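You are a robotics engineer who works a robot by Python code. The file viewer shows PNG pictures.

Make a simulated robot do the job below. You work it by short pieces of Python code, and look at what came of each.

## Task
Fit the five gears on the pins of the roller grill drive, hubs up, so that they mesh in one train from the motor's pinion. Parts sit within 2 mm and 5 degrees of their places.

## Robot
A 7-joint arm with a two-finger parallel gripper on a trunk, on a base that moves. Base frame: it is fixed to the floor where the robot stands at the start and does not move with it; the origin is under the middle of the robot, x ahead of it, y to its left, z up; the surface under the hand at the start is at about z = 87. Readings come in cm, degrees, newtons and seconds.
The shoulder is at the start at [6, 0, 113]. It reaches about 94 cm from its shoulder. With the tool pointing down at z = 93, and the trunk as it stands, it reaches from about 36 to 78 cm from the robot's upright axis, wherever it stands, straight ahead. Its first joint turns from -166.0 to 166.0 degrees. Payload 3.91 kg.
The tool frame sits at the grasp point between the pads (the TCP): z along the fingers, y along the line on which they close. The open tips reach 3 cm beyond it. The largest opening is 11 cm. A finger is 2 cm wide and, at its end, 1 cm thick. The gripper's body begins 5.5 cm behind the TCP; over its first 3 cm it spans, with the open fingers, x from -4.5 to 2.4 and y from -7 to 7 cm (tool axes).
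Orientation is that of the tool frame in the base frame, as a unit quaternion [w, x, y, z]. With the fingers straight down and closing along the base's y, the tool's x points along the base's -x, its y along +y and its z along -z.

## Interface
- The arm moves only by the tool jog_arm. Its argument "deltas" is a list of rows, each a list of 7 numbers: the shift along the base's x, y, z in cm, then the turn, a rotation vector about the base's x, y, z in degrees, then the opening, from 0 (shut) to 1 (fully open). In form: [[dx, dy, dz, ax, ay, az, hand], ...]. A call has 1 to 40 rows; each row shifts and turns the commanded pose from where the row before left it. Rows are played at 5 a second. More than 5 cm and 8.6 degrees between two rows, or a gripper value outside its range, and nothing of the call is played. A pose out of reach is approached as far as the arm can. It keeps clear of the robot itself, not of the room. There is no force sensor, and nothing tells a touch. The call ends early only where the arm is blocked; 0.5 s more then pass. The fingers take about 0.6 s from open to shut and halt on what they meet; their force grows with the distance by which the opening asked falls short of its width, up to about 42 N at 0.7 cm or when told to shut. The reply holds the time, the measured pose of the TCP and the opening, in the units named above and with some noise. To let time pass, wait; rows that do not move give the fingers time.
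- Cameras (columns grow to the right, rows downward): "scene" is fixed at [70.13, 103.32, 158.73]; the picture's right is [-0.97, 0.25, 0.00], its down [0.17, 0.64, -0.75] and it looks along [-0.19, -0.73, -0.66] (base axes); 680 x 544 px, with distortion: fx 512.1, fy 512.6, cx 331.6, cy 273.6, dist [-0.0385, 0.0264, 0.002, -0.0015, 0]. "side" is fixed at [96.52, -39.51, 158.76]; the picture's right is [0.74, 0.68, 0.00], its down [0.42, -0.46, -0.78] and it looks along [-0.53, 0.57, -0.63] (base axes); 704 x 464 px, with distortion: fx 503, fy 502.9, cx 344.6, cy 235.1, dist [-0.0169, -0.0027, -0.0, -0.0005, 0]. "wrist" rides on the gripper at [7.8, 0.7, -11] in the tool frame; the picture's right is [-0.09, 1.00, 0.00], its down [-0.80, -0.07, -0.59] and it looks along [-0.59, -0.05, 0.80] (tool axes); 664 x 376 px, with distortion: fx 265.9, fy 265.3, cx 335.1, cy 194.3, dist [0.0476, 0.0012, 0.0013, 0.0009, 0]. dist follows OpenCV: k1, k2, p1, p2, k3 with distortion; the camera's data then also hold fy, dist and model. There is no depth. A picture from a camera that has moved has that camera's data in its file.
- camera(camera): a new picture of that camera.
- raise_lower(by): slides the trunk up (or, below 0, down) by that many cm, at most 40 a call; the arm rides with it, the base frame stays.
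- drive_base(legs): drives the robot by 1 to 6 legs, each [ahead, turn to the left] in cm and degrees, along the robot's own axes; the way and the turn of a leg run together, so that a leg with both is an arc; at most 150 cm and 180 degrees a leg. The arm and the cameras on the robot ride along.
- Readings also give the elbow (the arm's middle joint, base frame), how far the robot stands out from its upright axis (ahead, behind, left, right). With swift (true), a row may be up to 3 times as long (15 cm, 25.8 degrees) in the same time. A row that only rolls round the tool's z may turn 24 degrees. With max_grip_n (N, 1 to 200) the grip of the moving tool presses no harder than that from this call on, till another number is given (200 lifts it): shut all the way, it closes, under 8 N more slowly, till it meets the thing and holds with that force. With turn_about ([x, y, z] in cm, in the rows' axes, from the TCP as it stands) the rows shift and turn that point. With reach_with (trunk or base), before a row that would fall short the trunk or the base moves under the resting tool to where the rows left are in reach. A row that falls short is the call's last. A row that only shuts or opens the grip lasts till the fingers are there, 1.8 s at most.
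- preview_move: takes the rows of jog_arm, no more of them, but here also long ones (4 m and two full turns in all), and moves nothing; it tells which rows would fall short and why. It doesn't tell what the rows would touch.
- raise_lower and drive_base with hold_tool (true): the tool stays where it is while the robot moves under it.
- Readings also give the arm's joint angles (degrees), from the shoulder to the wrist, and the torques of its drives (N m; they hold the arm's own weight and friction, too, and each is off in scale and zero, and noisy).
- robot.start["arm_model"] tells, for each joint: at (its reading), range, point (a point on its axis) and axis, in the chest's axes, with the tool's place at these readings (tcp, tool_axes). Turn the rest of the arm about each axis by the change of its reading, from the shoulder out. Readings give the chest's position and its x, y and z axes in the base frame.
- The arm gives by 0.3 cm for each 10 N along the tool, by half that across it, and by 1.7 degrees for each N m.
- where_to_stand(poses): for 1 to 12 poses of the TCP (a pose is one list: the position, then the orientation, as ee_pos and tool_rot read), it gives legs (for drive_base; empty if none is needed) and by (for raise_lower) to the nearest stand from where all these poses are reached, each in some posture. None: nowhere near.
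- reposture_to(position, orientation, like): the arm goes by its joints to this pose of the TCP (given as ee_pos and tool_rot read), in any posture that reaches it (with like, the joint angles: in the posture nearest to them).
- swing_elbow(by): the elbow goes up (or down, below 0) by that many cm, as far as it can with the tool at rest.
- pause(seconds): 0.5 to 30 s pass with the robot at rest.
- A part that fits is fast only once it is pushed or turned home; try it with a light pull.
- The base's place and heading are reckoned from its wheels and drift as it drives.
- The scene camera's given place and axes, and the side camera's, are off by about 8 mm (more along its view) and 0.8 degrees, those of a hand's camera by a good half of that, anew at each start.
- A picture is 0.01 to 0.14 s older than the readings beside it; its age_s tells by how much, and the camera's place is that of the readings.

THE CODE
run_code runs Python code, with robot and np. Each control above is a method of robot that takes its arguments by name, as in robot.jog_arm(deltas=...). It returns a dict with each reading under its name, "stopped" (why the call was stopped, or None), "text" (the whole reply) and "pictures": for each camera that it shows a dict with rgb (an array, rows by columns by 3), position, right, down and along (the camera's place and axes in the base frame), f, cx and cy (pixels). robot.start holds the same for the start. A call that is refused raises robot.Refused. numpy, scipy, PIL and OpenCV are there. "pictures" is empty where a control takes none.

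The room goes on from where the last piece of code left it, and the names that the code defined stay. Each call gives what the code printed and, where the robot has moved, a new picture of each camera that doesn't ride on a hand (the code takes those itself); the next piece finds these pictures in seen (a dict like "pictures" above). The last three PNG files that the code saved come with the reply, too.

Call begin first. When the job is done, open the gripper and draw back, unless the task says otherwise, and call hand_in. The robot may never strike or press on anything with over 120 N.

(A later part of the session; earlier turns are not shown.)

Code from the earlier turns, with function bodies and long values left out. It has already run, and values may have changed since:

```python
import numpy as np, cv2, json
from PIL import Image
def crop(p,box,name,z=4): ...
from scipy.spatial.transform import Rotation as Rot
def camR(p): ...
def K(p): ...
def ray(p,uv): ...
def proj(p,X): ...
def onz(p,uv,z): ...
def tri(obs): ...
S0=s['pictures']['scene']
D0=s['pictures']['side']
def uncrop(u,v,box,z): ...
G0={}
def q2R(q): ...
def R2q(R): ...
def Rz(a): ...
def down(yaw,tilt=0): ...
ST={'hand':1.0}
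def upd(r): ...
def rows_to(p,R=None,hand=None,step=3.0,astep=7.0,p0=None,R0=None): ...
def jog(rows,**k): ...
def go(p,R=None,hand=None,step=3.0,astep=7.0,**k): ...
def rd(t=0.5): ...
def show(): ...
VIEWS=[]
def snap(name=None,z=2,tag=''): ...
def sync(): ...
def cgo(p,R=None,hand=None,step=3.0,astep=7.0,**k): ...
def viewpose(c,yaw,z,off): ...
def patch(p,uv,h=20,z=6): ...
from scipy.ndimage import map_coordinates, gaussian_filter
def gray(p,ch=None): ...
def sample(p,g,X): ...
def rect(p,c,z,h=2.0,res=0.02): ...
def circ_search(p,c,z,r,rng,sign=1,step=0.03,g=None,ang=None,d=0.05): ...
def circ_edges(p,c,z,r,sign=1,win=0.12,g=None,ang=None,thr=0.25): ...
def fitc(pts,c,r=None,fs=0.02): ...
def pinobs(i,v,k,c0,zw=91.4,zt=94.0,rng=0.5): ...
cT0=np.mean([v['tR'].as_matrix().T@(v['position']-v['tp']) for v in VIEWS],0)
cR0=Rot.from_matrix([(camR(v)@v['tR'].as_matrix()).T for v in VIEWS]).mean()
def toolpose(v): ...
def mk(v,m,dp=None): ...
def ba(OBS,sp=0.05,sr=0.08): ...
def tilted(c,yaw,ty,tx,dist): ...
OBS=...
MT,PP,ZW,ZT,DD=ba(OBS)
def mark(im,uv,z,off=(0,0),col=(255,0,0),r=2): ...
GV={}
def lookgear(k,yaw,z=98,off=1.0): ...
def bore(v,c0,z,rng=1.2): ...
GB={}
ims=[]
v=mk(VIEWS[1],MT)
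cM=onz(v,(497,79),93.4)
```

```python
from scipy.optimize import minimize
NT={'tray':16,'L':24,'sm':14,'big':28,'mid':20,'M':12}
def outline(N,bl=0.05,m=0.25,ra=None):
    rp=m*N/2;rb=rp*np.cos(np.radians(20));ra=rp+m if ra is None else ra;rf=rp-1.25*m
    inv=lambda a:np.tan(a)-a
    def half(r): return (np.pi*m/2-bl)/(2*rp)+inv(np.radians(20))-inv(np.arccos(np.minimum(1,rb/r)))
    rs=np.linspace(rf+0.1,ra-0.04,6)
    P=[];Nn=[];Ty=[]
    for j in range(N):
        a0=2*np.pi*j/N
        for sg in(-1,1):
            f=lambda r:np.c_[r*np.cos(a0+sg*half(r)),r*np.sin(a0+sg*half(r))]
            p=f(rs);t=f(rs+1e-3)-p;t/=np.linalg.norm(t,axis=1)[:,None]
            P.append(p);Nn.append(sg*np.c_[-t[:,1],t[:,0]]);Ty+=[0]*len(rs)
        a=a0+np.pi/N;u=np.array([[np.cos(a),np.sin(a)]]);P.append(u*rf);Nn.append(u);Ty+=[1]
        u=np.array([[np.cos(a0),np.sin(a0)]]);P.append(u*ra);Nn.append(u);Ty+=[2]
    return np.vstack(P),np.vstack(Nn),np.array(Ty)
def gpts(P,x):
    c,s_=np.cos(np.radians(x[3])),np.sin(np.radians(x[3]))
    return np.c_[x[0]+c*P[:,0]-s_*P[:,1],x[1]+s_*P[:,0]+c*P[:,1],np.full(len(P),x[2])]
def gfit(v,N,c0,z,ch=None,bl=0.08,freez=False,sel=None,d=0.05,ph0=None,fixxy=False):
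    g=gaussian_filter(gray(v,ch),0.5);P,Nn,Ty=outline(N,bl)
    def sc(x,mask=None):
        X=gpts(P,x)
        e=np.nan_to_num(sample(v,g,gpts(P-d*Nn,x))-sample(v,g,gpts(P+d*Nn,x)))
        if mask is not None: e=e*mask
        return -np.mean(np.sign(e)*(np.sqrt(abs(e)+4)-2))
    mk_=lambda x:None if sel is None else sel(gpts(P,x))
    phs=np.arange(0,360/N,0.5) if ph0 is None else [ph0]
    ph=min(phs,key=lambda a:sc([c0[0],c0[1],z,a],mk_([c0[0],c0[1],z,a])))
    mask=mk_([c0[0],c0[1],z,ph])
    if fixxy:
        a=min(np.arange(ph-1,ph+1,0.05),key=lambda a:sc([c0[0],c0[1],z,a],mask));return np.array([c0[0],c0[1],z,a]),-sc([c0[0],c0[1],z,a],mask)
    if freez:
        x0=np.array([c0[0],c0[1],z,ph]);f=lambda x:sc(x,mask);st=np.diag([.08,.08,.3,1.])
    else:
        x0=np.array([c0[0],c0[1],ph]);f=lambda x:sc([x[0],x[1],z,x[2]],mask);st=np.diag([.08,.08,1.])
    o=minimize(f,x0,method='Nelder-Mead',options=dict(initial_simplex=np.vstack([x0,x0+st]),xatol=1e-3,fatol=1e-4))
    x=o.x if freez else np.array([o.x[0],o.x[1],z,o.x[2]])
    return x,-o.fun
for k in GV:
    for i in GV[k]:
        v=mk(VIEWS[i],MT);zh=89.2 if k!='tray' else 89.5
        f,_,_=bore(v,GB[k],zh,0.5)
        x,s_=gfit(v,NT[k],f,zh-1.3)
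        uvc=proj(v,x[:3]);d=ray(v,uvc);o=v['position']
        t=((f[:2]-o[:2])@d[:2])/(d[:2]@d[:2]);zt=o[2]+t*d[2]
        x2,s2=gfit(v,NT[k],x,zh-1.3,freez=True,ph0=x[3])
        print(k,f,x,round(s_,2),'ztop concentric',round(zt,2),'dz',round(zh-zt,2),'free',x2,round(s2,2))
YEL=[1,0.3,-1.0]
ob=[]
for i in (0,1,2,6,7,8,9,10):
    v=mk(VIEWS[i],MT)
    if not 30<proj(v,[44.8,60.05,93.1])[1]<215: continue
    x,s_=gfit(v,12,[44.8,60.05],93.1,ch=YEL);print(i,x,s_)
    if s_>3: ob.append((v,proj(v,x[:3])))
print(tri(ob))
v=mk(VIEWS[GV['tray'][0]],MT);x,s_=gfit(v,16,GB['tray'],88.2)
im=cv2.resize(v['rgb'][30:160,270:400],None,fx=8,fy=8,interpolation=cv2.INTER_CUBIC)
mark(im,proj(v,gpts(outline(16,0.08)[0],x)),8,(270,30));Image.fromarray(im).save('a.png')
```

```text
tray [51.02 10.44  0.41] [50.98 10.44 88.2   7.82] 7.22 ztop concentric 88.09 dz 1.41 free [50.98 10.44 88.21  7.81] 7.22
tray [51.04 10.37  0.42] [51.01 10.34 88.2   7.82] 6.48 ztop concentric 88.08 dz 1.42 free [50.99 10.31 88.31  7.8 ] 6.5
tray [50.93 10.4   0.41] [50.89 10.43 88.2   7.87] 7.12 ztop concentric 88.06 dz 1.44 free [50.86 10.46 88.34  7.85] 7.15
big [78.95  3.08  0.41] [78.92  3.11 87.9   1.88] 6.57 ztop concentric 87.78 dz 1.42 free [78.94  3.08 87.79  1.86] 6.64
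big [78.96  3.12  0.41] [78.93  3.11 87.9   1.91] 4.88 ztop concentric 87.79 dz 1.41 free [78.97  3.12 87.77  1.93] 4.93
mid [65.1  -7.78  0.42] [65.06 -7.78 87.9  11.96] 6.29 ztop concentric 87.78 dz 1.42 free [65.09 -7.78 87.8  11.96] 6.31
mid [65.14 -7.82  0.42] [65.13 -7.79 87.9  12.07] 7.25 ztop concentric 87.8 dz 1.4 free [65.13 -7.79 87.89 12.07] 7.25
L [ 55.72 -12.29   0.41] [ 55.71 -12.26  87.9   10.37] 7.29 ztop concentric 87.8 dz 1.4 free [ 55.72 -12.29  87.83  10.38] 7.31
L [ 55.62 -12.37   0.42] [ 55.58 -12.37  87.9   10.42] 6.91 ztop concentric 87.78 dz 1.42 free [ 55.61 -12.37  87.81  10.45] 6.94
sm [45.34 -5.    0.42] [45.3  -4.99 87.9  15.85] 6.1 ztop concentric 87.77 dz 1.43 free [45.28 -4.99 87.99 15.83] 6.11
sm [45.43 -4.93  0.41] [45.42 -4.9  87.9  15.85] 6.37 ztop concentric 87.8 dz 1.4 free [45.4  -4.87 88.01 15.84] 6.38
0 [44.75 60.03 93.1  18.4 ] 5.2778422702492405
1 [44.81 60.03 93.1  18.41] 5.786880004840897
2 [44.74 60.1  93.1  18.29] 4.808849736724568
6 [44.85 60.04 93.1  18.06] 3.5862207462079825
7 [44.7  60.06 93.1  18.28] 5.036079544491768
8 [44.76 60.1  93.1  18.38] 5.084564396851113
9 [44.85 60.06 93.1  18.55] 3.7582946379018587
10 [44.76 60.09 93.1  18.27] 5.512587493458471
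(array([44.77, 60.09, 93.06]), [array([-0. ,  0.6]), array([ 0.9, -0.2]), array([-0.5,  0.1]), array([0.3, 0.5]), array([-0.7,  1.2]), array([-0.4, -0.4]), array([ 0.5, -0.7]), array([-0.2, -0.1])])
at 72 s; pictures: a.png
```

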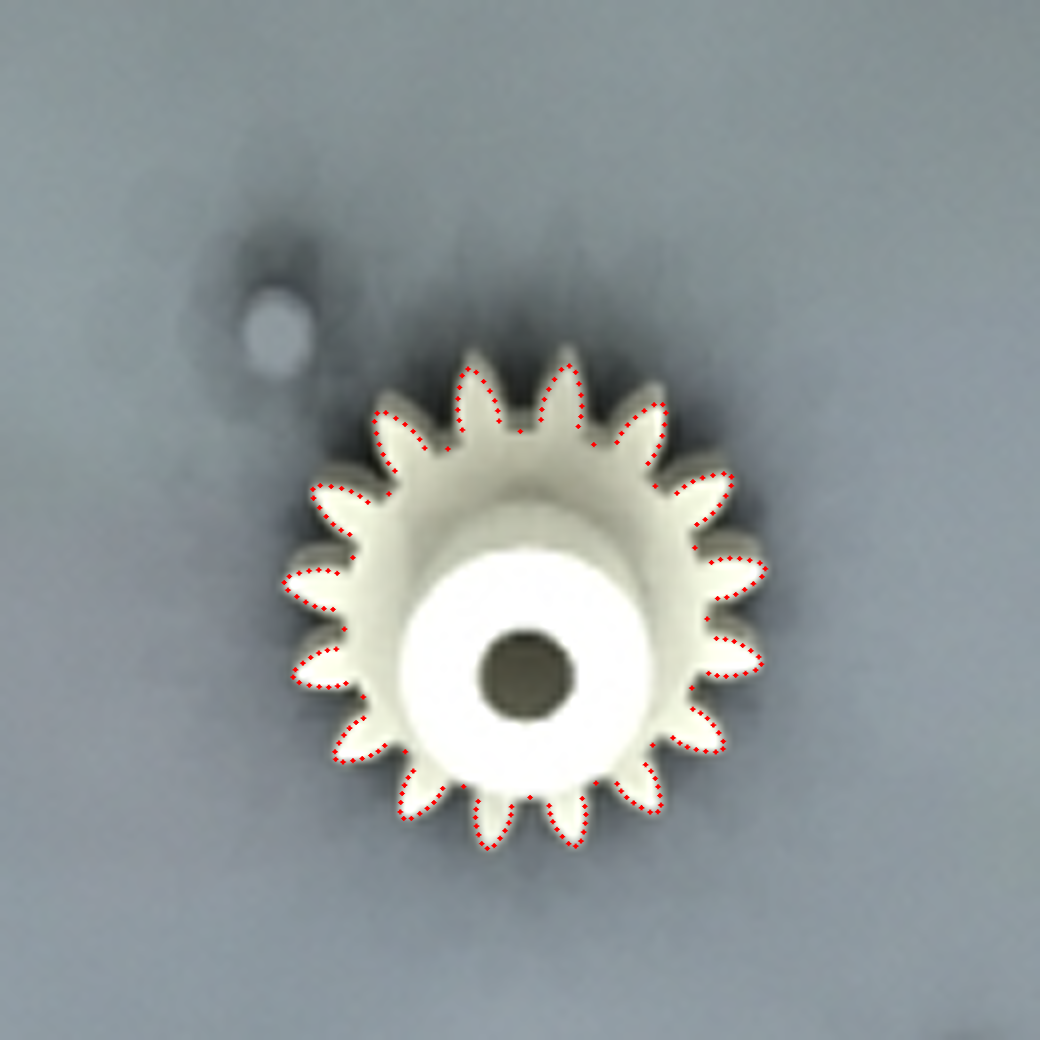

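```python
GP={'tray':np.array([50.98,10.40,88.15]),'big':np.array([78.95,3.1,87.8]),'mid':np.array([65.11,-7.79,87.8]),'L':np.array([55.68,-12.32,87.8]),'sm':np.array([45.37,-4.96,87.8])}
GPH={'tray':7.83,'big':1.9,'mid':12.0,'L':10.4,'sm':15.85}
def cur(tag=''):
    return mk(snap(tag=tag),MT)
def rel(d,dyaw=0,hand=None,step=1.0,**k):
    return cgo(ST['cp']+np.array(d,float),Rz(dyaw)*ST['cR'],hand=hand,step=step,**k)
def tiltof(R):
    z=R.apply([0,0,1]);return np.degrees(z[:2])
def yawof(R):
    y=R.apply([0,1,0]);return np.degrees(np.arctan2(-y[0],y[1]))
def level(v):
    # rotation that brings the measured tool axis to straight down
    z=v['TR'].apply([0,0,1]);a=np.cross(z,[0,0,-1.]);return Rot.from_rotvec(a)
def zoom(v,name,box=(235,60,435,240),z=5,pts=None):
    im=cv2.resize(np.ascontiguousarray(v['rgb'][box[1]:box[3],box[0]:box[2]]),None,fx=z,fy=z,interpolation=cv2.INTER_CUBIC)
    if pts is not None: mark(im,proj(v,pts),z,box[:2],r=1)
    if name: Image.fromarray(im).save(name)
    return im
def approach(k,yaw,hand=0.38):
    g=GP[k]
    cgo([g[0],g[1],g[2]+7.5],down(yaw),hand=hand)
    v=cur(k);f,sc,e=bore(v,g,g[2]+1.4,0.6);print('bore',f,sc,'tcp',v['TP'],tiltof(v['TR']))
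    d=f[:2]-v['TP'][:2]
    cgo(ST['cp']+[d[0],d[1],g[2]+4.9-v['TP'][2]],level(v)*ST['cR'],step=1.0)
    v=cur(k);f,sc,e=bore(v,g,g[2]+1.4,0.6);print('bore',f,sc,'tcp',v['TP'],tiltof(v['TR']))
    d=f[:2]-v['TP'][:2]
    rel([d[0],d[1],g[2]+3.35-v['TP'][2]],step=0.5)
    v=cur(k);f,sc,e=bore(v,g,g[2]+1.4,0.6);print('bore',f,sc,'tcp',v['TP'],tiltof(v['TR']))
    print('in tool',v['TR'].inv().apply(np.r_[f[:2],g[2]+1.4]-v['TP']));show()
    return v
cgo([50,5,99],down(-40))
v=approach('tray',-40);zoom(v,'a.png')
```

```text
bore [50.48 10.44  0.41] 0.775033537189763 tcp [51.07 10.66 95.63] [-0.26  0.5 ]
bore [50.49 10.27  0.44] 0.903498011498272 tcp [50.43 10.39 92.98] [ 0.11 -0.18]
bore [50.36 10.15  0.4 ] 1.02354546729103 tcp [50.48 10.29 91.53] [ 0.08 -0.17]
in tool [ 0.01 -0.19  1.98]
p [50.41 10.25 91.59] rpy [ -0.18  -0.19 -40.13] w 4.19 J [7.3, 29.8, -6.9, 130.7, 9.7, 19.8, 27.9] T [-0.28, -15.05, -0.54, -3.14, -0.08, 0.08, 0.0] chest [7.22, 11.33, 112.65]
at 78 s; pictures: scene, side, a.png
```

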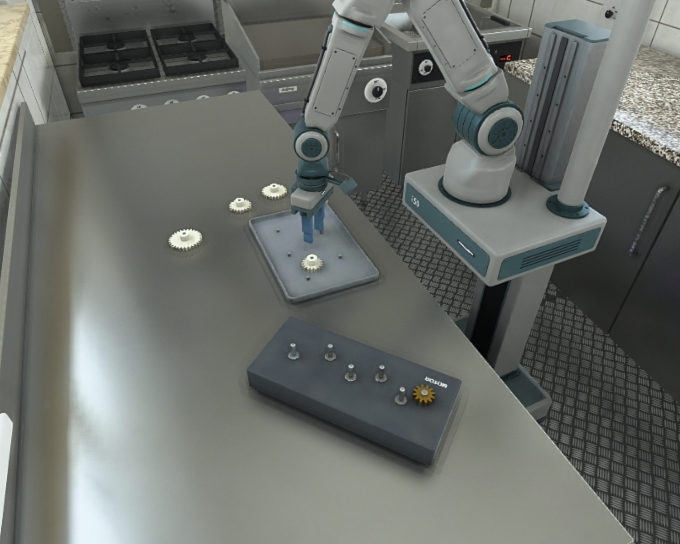

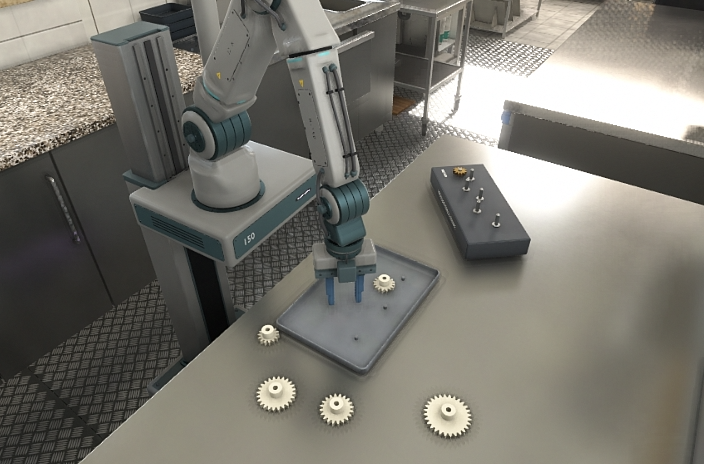

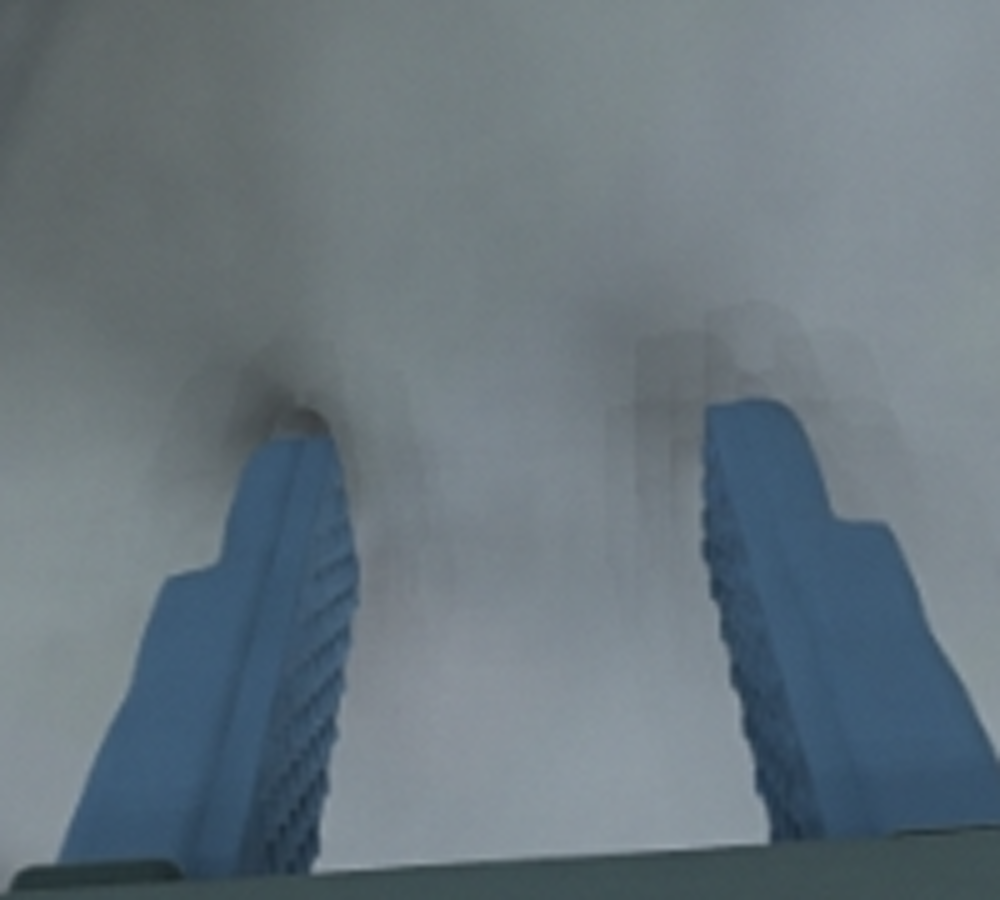

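```python
rel([0,0,6.5],step=1.5)
v=cur('chk')
ims=[VIEWS[i]['rgb'][:250] for i in (-5,-4,-3,-1)]
Image.fromarray(np.vstack([np.hstack(ims[:2]),np.hstack(ims[2:])])).save('a.png')
S1=robot.camera(camera='scene')['pictures']['scene'];D1=robot.camera(camera='side')['pictures']['side']
a=np.hstack([D0['rgb'][220:450,240:490],D1['rgb'][220:450,240:490]]);crop(a,(0,0,500,230),'b.png',3)
a=np.hstack([S0['rgb'][170:480,150:480],S1['rgb'][170:480,150:480]]);crop(a,(0,0,660,310),'c.png',2)
```

```text
at 80 s; pictures: scene, side, a.png, b.png, c.png
```

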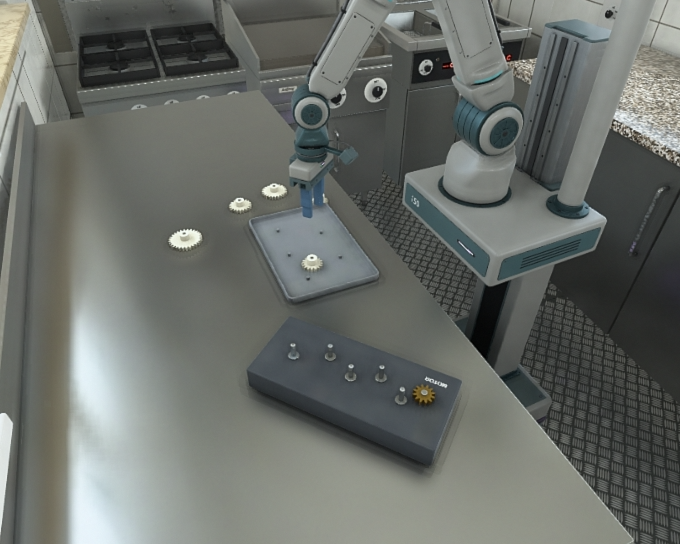

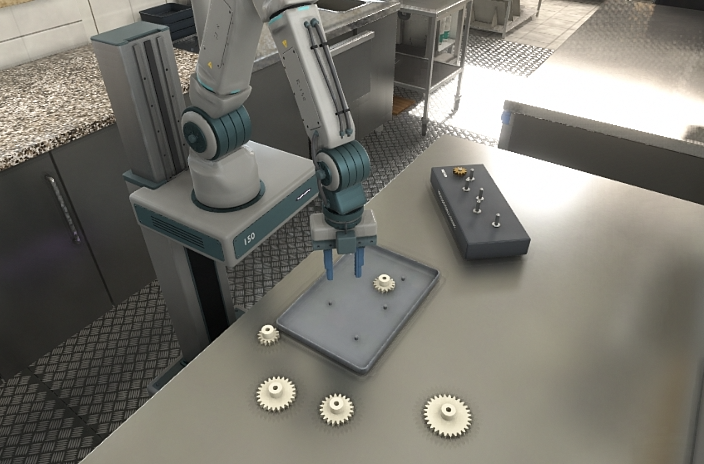

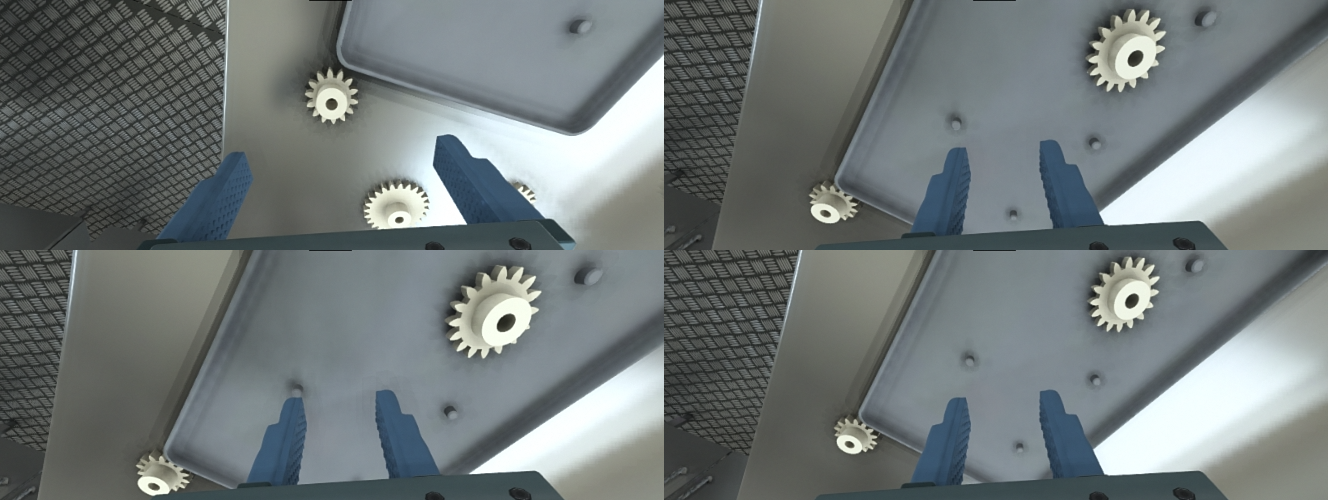

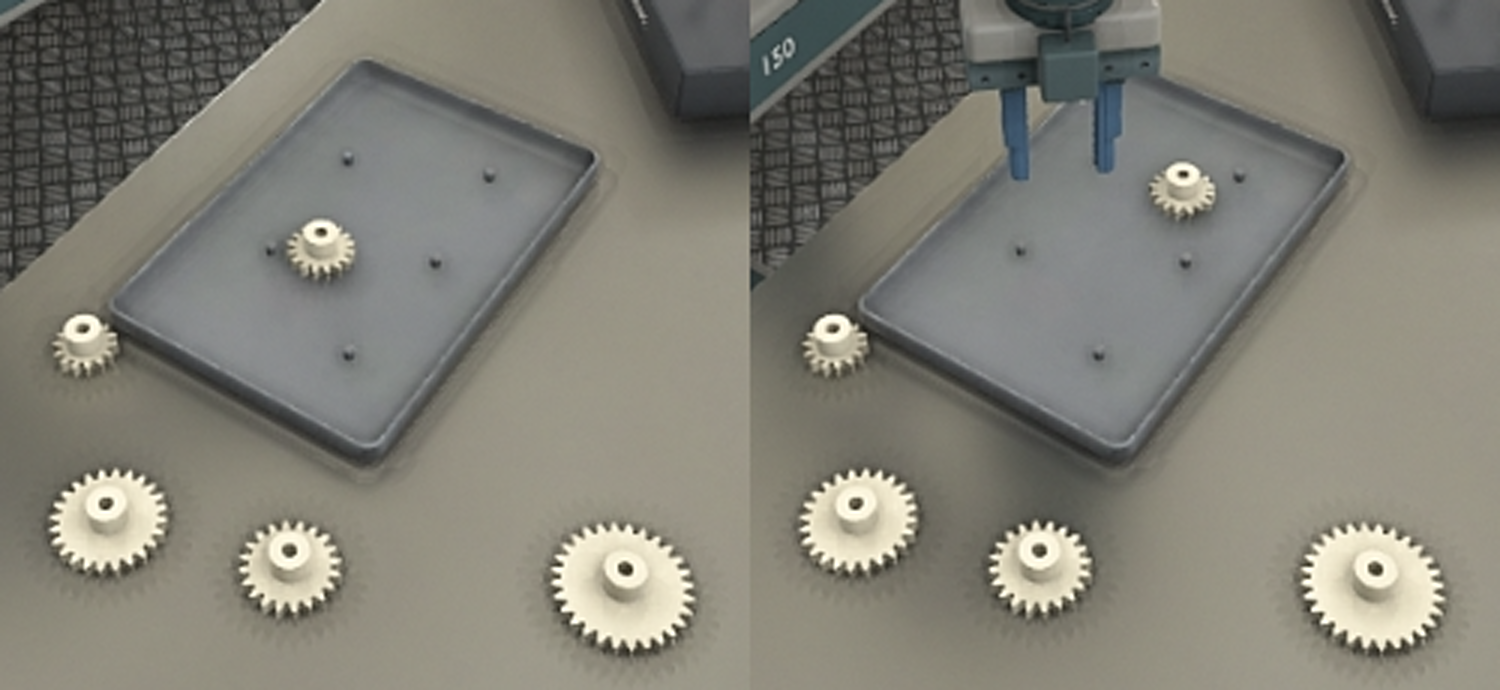

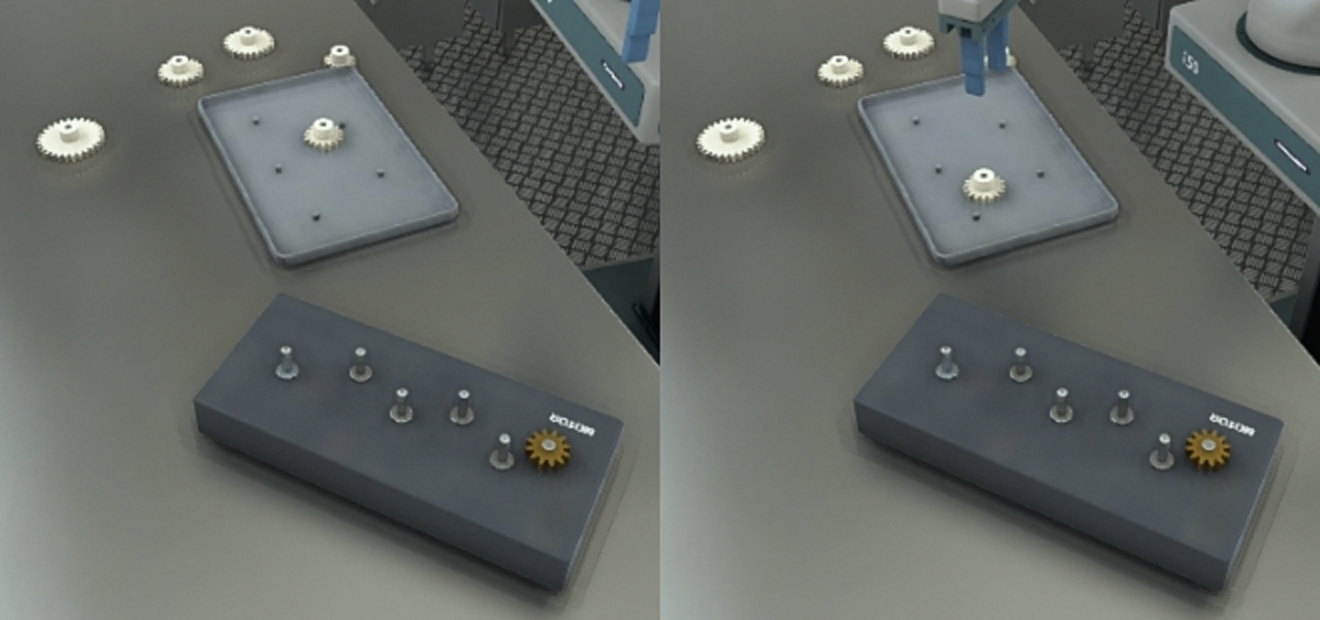

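```python
c=onz(v,(1132-664,301-250),89.55);f,sc,e=bore(v,c,89.55,0.6);print(f,sc)
x,s_=gfit(v,16,f,88.15);print(x,s_)
GP['tray']=np.array([f[0],f[1],88.15])
def approach(k,yaw,hand=0.38):
    g=GP[k]
    cgo([g[0],g[1],g[2]+7.5],down(yaw),hand=hand)
    for zz,st in ((4.9,1.0),(3.35,0.5),(None,0)):
        v=cur(k);f,sc,e=bore(v,g,g[2]+1.4,0.6);print('bore',f,round(sc,1),'tcp',v['TP'],tiltof(v['TR']))
        if sc<7:
            crop(v,(0,0,664,376),'a.png',2);raise RuntimeError('bore not seen')
        if zz is None: break
        d=f[:2]-v['TP'][:2]
        cgo(ST['cp']+[d[0],d[1],g[2]+zz-v['TP'][2]],level(v)*ST['cR'] if zz>4 else None,step=st)
    print('in tool',v['TR'].inv().apply(np.r_[f[:2],g[2]+1.4]-v['TP']));show()
    return v
v=approach('tray',-40);zoom(v,'a.png')
```

```text
[52.98 19.53  0.42] 13.352197291020966
[52.98 19.54 88.15  7.14] 7.15608912399899
bore [53.01 19.5   0.41] 13.0 tcp [53.07 19.88 95.53] [0.17 0.29]
bore [53.06 19.42  0.42] 12.8 tcp [53.07 19.43 93.16] [-0.01 -0.23]
bore [53.02 19.46  0.42] 13.2 tcp [52.95 19.43 91.5 ] [-0.06 -0.19]
in tool [-0.04  0.07  1.95]
p [52.83 19.42 91.46] rpy [ -0.22  -0.08 -40.13] w 4.19 J [-6.1, 32.3, -7.3, 125.0, 9.1, 23.2, 41.8] T [-0.23, -15.99, -0.53, -3.54, -0.08, 0.09, -0.01] chest [7.21, 11.35, 112.53]
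at 85 s; pictures: scene, side, a.png
```

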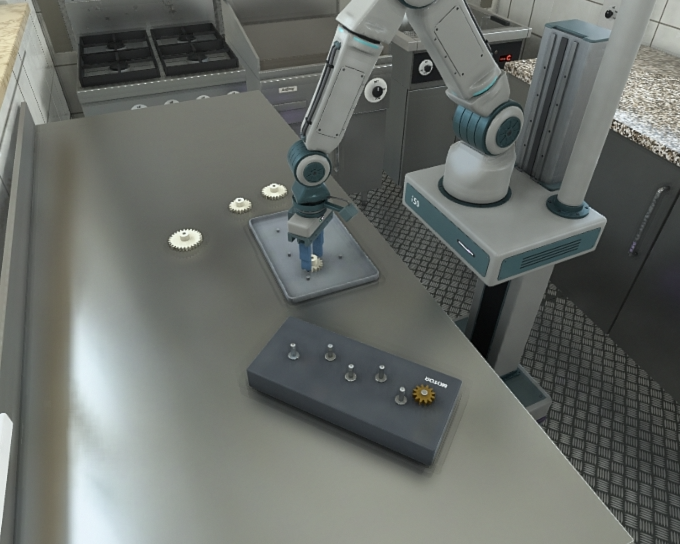

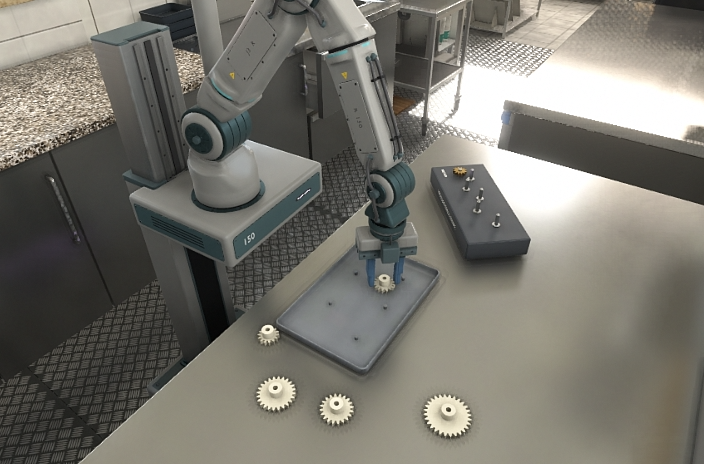

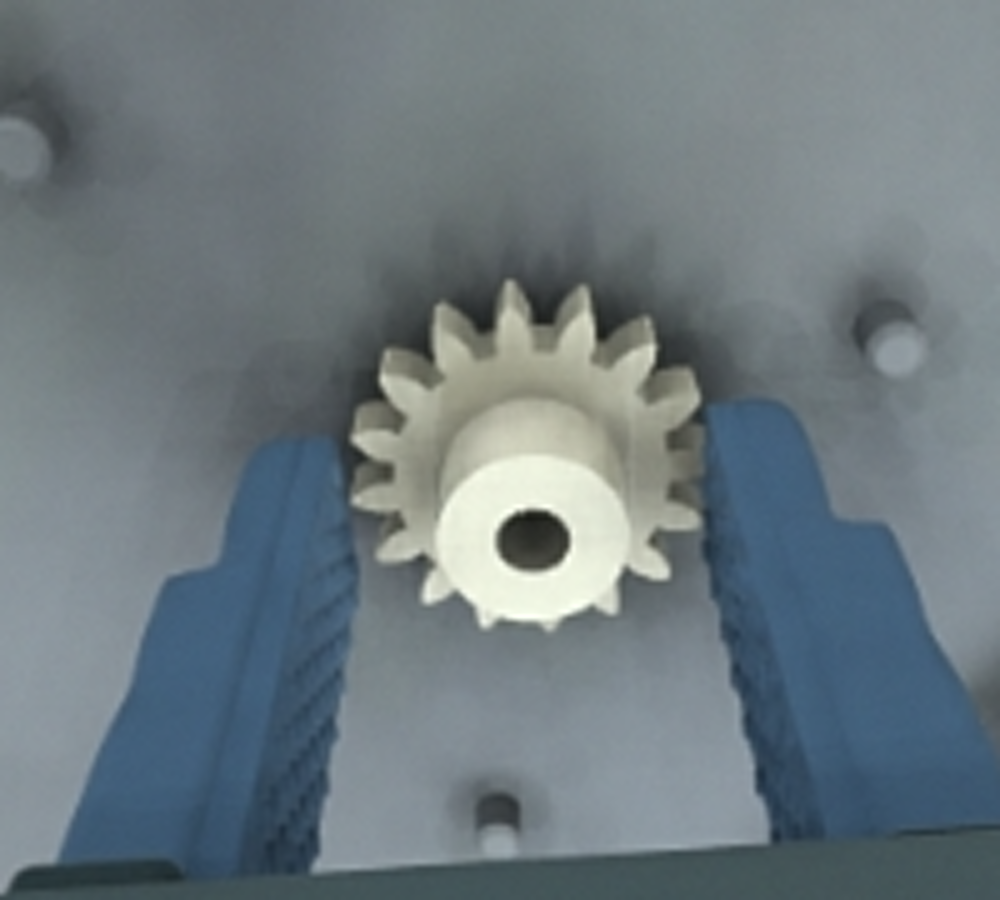

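```python
def handview(v):
    q=dict(v);R=down(0);Rc=(R*Rot.from_rotvec(MT[3:6],degrees=True)*cR0).as_matrix()
    q['position']=R.apply(cT0+MT[:3]);q['right'],q['down'],q['along']=Rc.T;q['TP']=np.zeros(3);q['TR']=R;return q
def vis_held(q):
    # teeth points not hidden by hub or fingers (hand frame: camera on -x side)
    return lambda X:((X[:,0]<-0.9)&((abs(X[:,1])<1.05)|(X[:,0]<-1.3))|((abs(X[:,1])>2.9)&(X[:,0]<0))).astype(float)
def inhand(v,N,zh=-1.95,name=None):
    q=handview(v)
    f,sc,e=bore(q,[0,0],zh,0.4)
    pts,m=circ_edges(q,f,zh,1.1,win=0.1);fh,eh=fitc(pts,f)
    x,s_=gfit(q,N,f,zh-1.4,sel=vis_held(q))
    x2,s2=gfit(q,N,f,zh-1.4,sel=vis_held(q),fixxy=True,ph0=x[3])
    print('held: bore',f.round(3),round(sc,1),'hub',fh.round(3),'teeth',x,round(s_,2),'phase fixed-centre',x2[3].round(2),round(s2,2))
    if name: zoom(q,name,pts=gpts(outline(N,0.08)[0],x))
    return f,x,x2
def close():
    jog([[0,0,0,0,0,0,0.0]],max_grip_n=20);rd(0.5);show()
close()
v=cur();inhand(v,16)
rel([0,0,1.0],step=0.5);rel([0,0,5],step=1.5)
v=cur();HB=inhand(v,16,name='a.png');show()
```

```text
p [52.91 19.43 91.4 ] rpy [ -0.25   0.03 -40.13] w 2.08 J [-6.1, 32.4, -7.3, 124.9, 9.1, 23.3, 41.9] T [-0.33, -16.0, -0.66, -3.59, -0.06, 0.08, 0.01] chest [7.21, 11.35, 112.53]
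held: bore [ 0.07 -0.01  0.42] 11.2 hub [ 0.06 -0.01  1.11] teeth [ 0.03 -0.01 -3.35  2.08] 1.46 phase fixed-centre 1.88 1.41
held: bore [ 0.07 -0.01  0.42] 11.3 hub [ 0.06 -0.01  1.11] teeth [-0.26  0.02 -3.35  2.38] 0.95 phase fixed-centre 3.23 0.04
p [52.85 19.38 97.43] rpy [ -0.25   0.03 -40.13] w 2.08 J [-8.2, 24.4, -9.7, 124.3, 7.0, 31.9, 43.7] T [-0.35, -14.29, -0.58, -4.44, -0.05, 0.05, 0.01] chest [7.21, 11.38, 112.63]
at 90 s; pictures: scene, side, a.png
```

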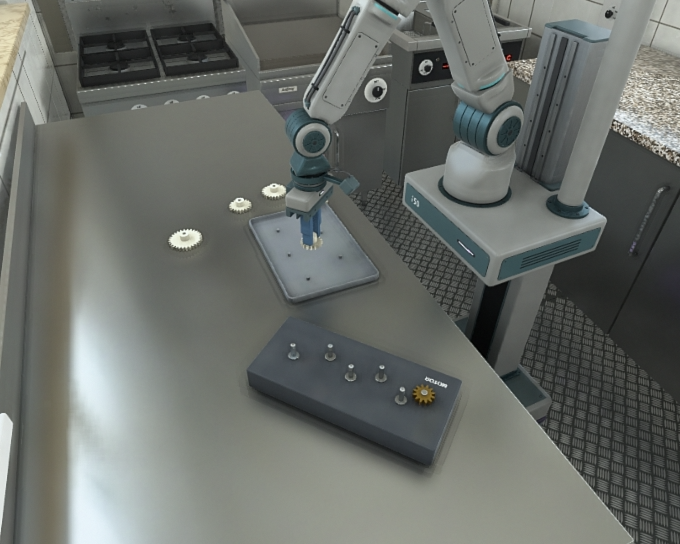

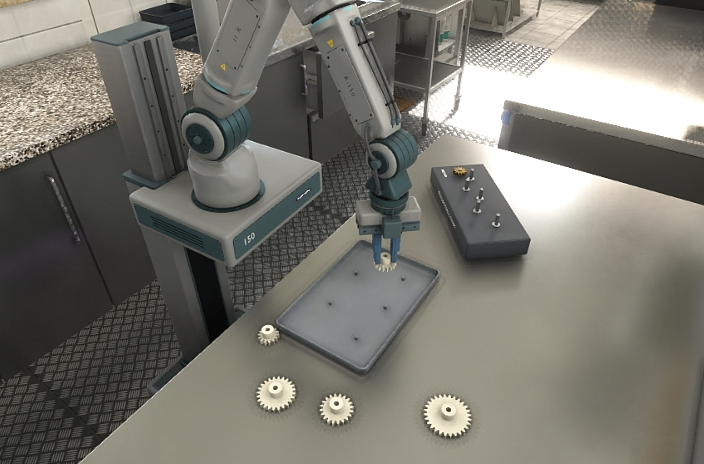

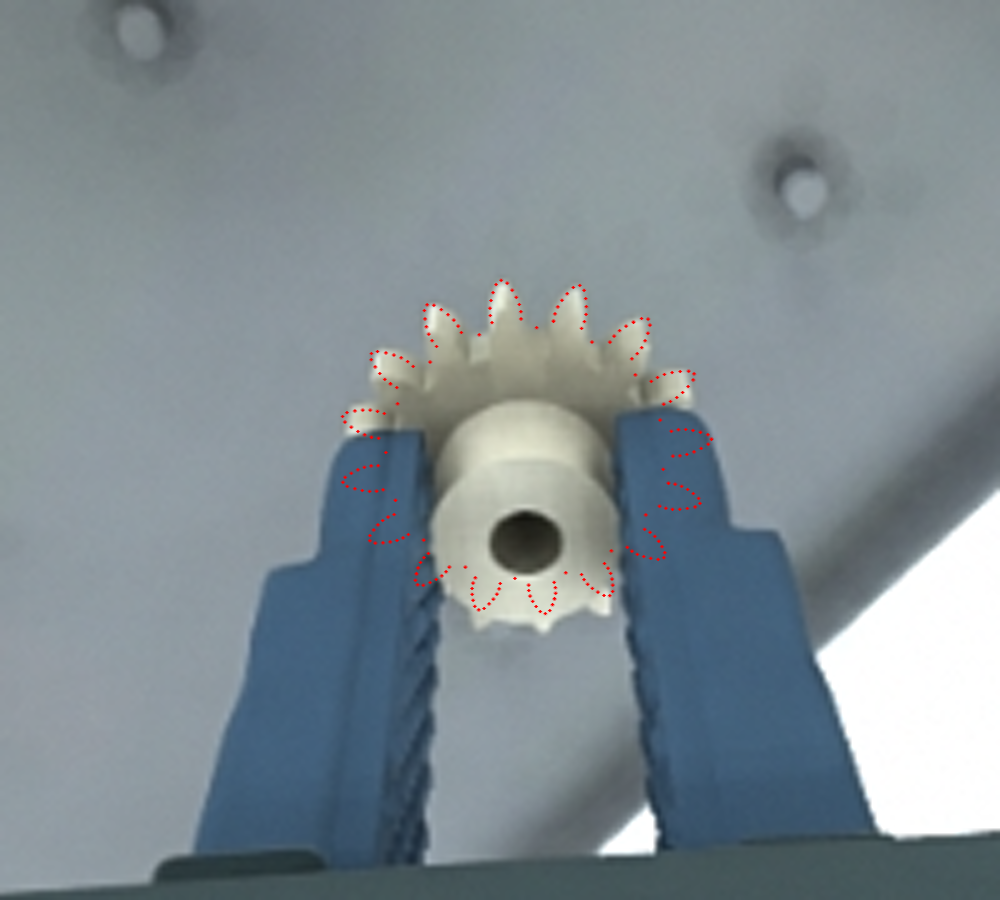

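```python
# pinion with bundle-corrected views
ids=sorted(set(o[0] for o in OBS));xs=[]
for j,i in enumerate(ids):
    v=mk(VIEWS[i],MT,DD[j])
    if i in (0,1,2,7,8,10):
        x,s_=gfit(v,12,[44.8,60.05],93.07,ch=YEL);xs.append(x)
xs=np.array(xs);print(xs.mean(0),xs.std(0));PM=xs.mean(0)
CEN={0:PM[:2],**{i+1:PP[i] for i in range(5)}};NN={0:12,1:16,2:24,3:14,4:28,5:20};PH={0:PM[3]}
print(np.linalg.norm(CEN[1]-CEN[0]))
def wantphase(j,phA=None):
    phA=PH[j-1] if phA is None else phA
    d=CEN[j]-CEN[j-1];al=np.degrees(np.arctan2(d[1],d[0]))
    uA=(al-phA)*NN[j-1]/360
    return (al+180-(0.5-uA)*360/NN[j])%(360/NN[j])
def wrap(a,p): return (a+p/2)%p-p/2
HELD=dict(N=16,c=np.array([0.06,-0.01]),zh=-1.95,ph=2.2)
def gearpose(v):
    R=v['TR']*down(0).inv()
    return v['TP']+R.apply([*HELD['c'],HELD['zh']-2.2]),yawof(v['TR'])+HELD['ph']
yaw=-40+wrap(wantphase(1)-HELD['ph']+40,22.5);print('yaw',yaw)
rel([0,0,7],step=2)
cgo([*CEN[1],104.5],Rz(yaw+40.13)*ST['cR'])
v=cur('h');print(gearpose(v),tiltof(v['TR']));crop(v,(0,0,664,260),'a.png',2)
g,ph=gearpose(v)
cgo(ST['cp']+[*(CEN[1]-g[:2]),95.6-g[2]],level(v)*ST['cR'],step=1)
v=cur('h');print(gearpose(v),tiltof(v['TR']));crop(v,(0,0,664,260),'b.png',2);show()
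```

```text
[44.77 60.08 93.07 18.35] [0.01 0.01 0.   0.05]
3.536132425311363
yaw -39.193194607584914
(array([ 48.29,  59.8 , 100.34]), np.float64(-36.98545311765824)) [-0.47  0.04]
(array([48.44, 59.78, 95.49]), np.float64(-37.04533063081254)) [ 0.14 -0.03]
p [48.36 59.77 99.59] rpy [  0.08  -0.22 -39.26] w 2.08 J [-45.3, 42.9, -3.2, 83.5, 2.6, 53.7, 90.8] T [-0.29, -21.81, -0.35, -6.89, -0.06, 0.08, 0.02] chest [7.21, 11.4, 112.63]
at 97 s; pictures: scene, side, a.png, b.png
```

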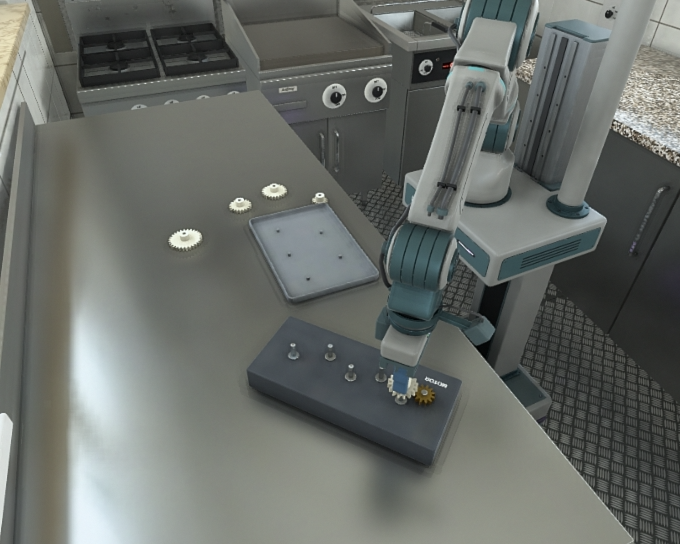

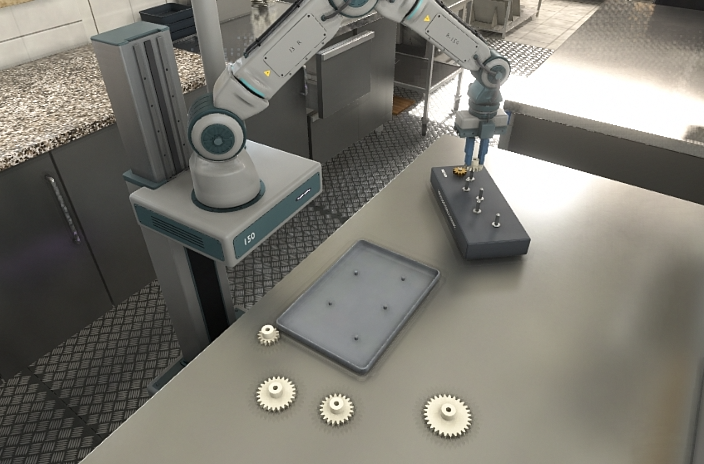

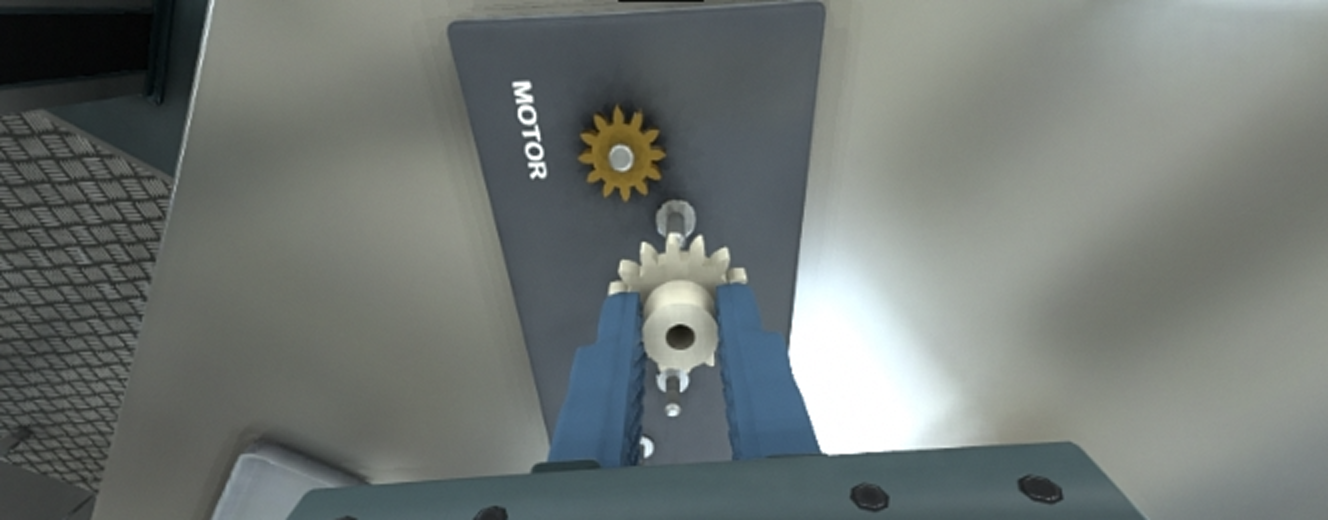

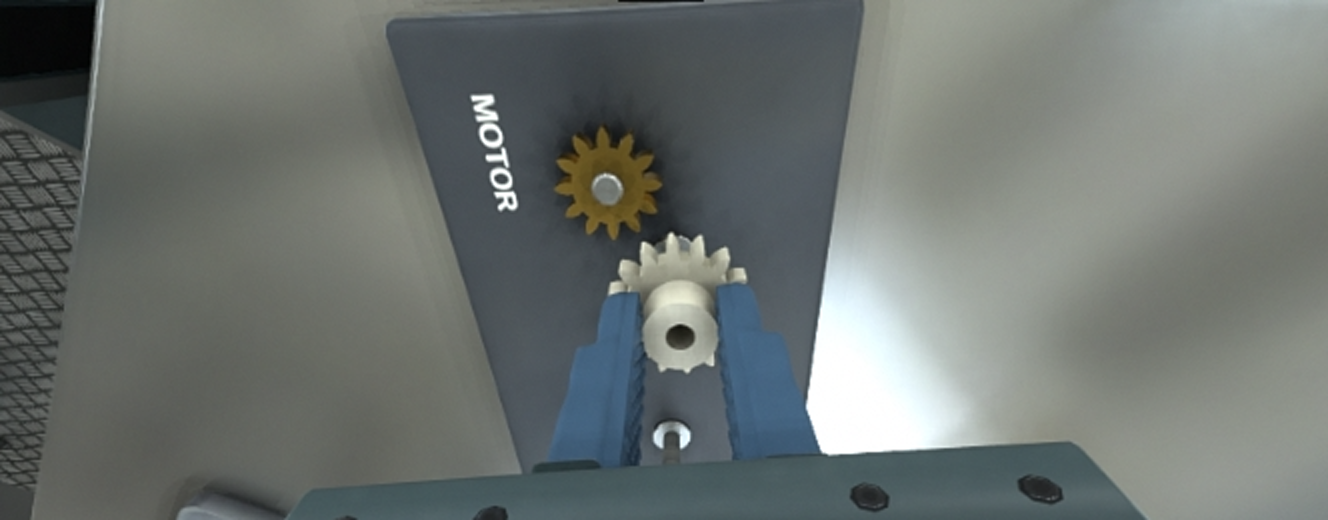

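```python
ZS=92.27
def neigh(v,j):
    if j==1:
        x,s_=gfit(v,12,CEN[0],ZS+0.8,ch=YEL);return x[:2],x[3],s_
    d=CEN[j]-CEN[j-1];d/=np.linalg.norm(d);Rh=v['TR']*down(0).inv()
    def sel(X):
        # keep the teeth that neither the held gear nor the gear before hides
        uv=proj(v,X);Y=onz(v,uv,gearpose(v)[0][2]+0.4)
        ok=np.linalg.norm(Y[:,:2]-gearpose(v)[0][:2],axis=1)>HELD['N']/8+0.5
        ok&=np.linalg.norm(X[:,:2]-CEN[j-2],axis=1)>NN[j-2]/8+0.4
        ok&=(uv[:,1]>4)
        return ok.astype(float)
    pts,m=circ_edges(v,CEN[j-1],ZS+2.2,1.1,win=0.2);f,e=fitc(pts,CEN[j-1])
    x,s_=gfit(v,NN[j-1],CEN[j-1],ZS+0.8,sel=sel)
    if VERB: print('   hub',f,'teeth',x,round(s_,2))
    return x[:2],x[3],s_
VERB=True
def state(j,v=None):
    v=cur('ins') if v is None else v
    c,phA,s_=neigh(v,j);off=c-CEN[j-1]
    g,ph=gearpose(v);err=g[:2]-off-CEN[j]
    ep=wrap(ph-wantphase(j,phA),360/NN[j])
    b,sc,_=bore(handview(v),HELD['c'],HELD['zh'],0.3)
    print(f"err {err} off {off} bottom {g[2]:.2f} cmd {ST['cp']} phase err {ep:.2f} nbr phase {phA:.2f} s {s_:.1f} tilt {tiltof(v['TR'])} bore {b.round(3)} T {ST['r']['joint torques'][1:4:2]}")
    return v,err,g[2],ep
def centre(j,tol=0.035,n=5):
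    for i in range(n):
        v,err,z,ep=state(j)
        if np.linalg.norm(err)<tol and abs(ep)<0.5: break
        if i<n-1: rel([-err[0],-err[1],0],-ep if abs(ep)>0.3 else 0)
    return v,err,z,ep
v,err,z,ep=centre(1)
```

```text
err [0.14 0.07] off [0.03 0.06] bottom 95.50 cmd [48.27 59.51 99.76] phase err -0.02 nbr phase 18.39 s 4.2 tilt [ 0.14 -0.03] bore [ 0.07 -0.01  0.42] T [-21.42, -6.43]
err [0.02 0.03] off [-0.01  0.09] bottom 95.57 cmd [48.13 59.44 99.76] phase err 0.03 nbr phase 18.40 s 4.0 tilt [ 0.14 -0.07] bore [ 0.07 -0.01  0.42] T [-21.41, -6.51]
at 99 s; pictures: scene, side
```

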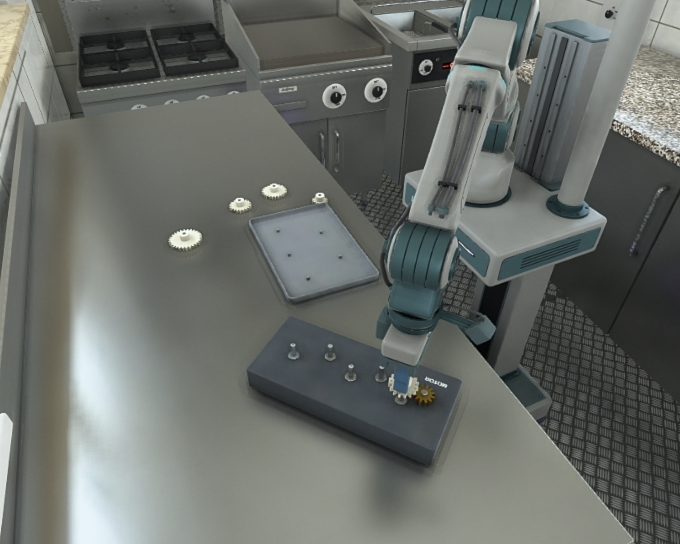

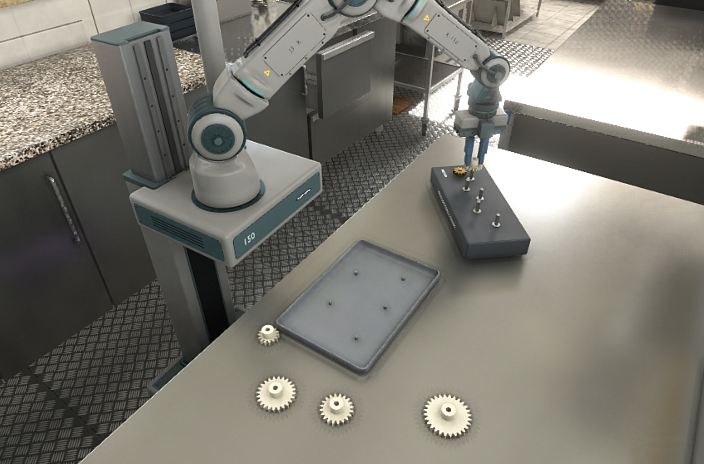

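```python
def descend(j,ztarget,z,stepz=0.45,corr=True):
    while z>ztarget+0.12:
        dz=min(stepz,z-ztarget);z0=z
        rel([0,0,-dz],step=0.15)
        v,err,z,ep=state(j)
        b,sc,_=bore(handview(v),HELD['c'],HELD['zh'],0.3)
        lag=(z+4.15-ST['cp'][2])-LAG0
        if np.linalg.norm(b[:2]-HELD['c'])>0.06 or lag>0.25:
            print('CHECK: slip or block',b,lag);return v,z,False
        if corr and np.linalg.norm(err)>0.04: rel([-0.7*err[0],-0.7*err[1],0])
    return v,z,True
LAG0=z+4.15-ST['cp'][2]-0.03;print(LAG0)
v,z,ok=descend(1,93.35,z);zoom(v,'a.png')
```

```text
-0.06574674030075187
err [-0.01 -0.02] off [ 0.04 -0.07] bottom 95.26 cmd [48.13 59.44 99.31] phase err 0.06 nbr phase 18.44 s 4.1 tilt [ 0.11 -0.07] bore [ 0.07 -0.01  0.42] T [-21.78, -6.49]
err [0.04 0.01] off [ 0.07 -0.02] bottom 94.68 cmd [48.13 59.44 98.86] phase err -0.02 nbr phase 18.36 s 3.7 tilt [ 0.14 -0.04] bore [ 0.07 -0.01  0.42] T [-21.72, -6.25]
err [ 0.01 -0.06] off [0. 0.] bottom 94.30 cmd [48.13 59.44 98.41] phase err 0.14 nbr phase 18.56 s 4.0 tilt [0.18 0.02] bore [ 0.07 -0.01  0.42] T [-21.58, -6.07]
err [ 0.05 -0.02] off [-0.    0.13] bottom 93.70 cmd [48.12 59.48 97.96] phase err -0.00 nbr phase 18.40 s 3.5 tilt [ 0.18 -0.06] bore [ 0.07 -0.01  0.42] T [-22.0, -6.52]
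err [ 0.05 -0.01] off [-0.01  0.09] bottom 93.35 cmd [48.09 59.49 97.61] phase err 0.01 nbr phase 18.40 s 3.6 tilt [ 0.15 -0.09] bore [ 0.07 -0.01  0.42] T [-21.77, -6.45]
at 107 s; pictures: scene, side, a.png
```

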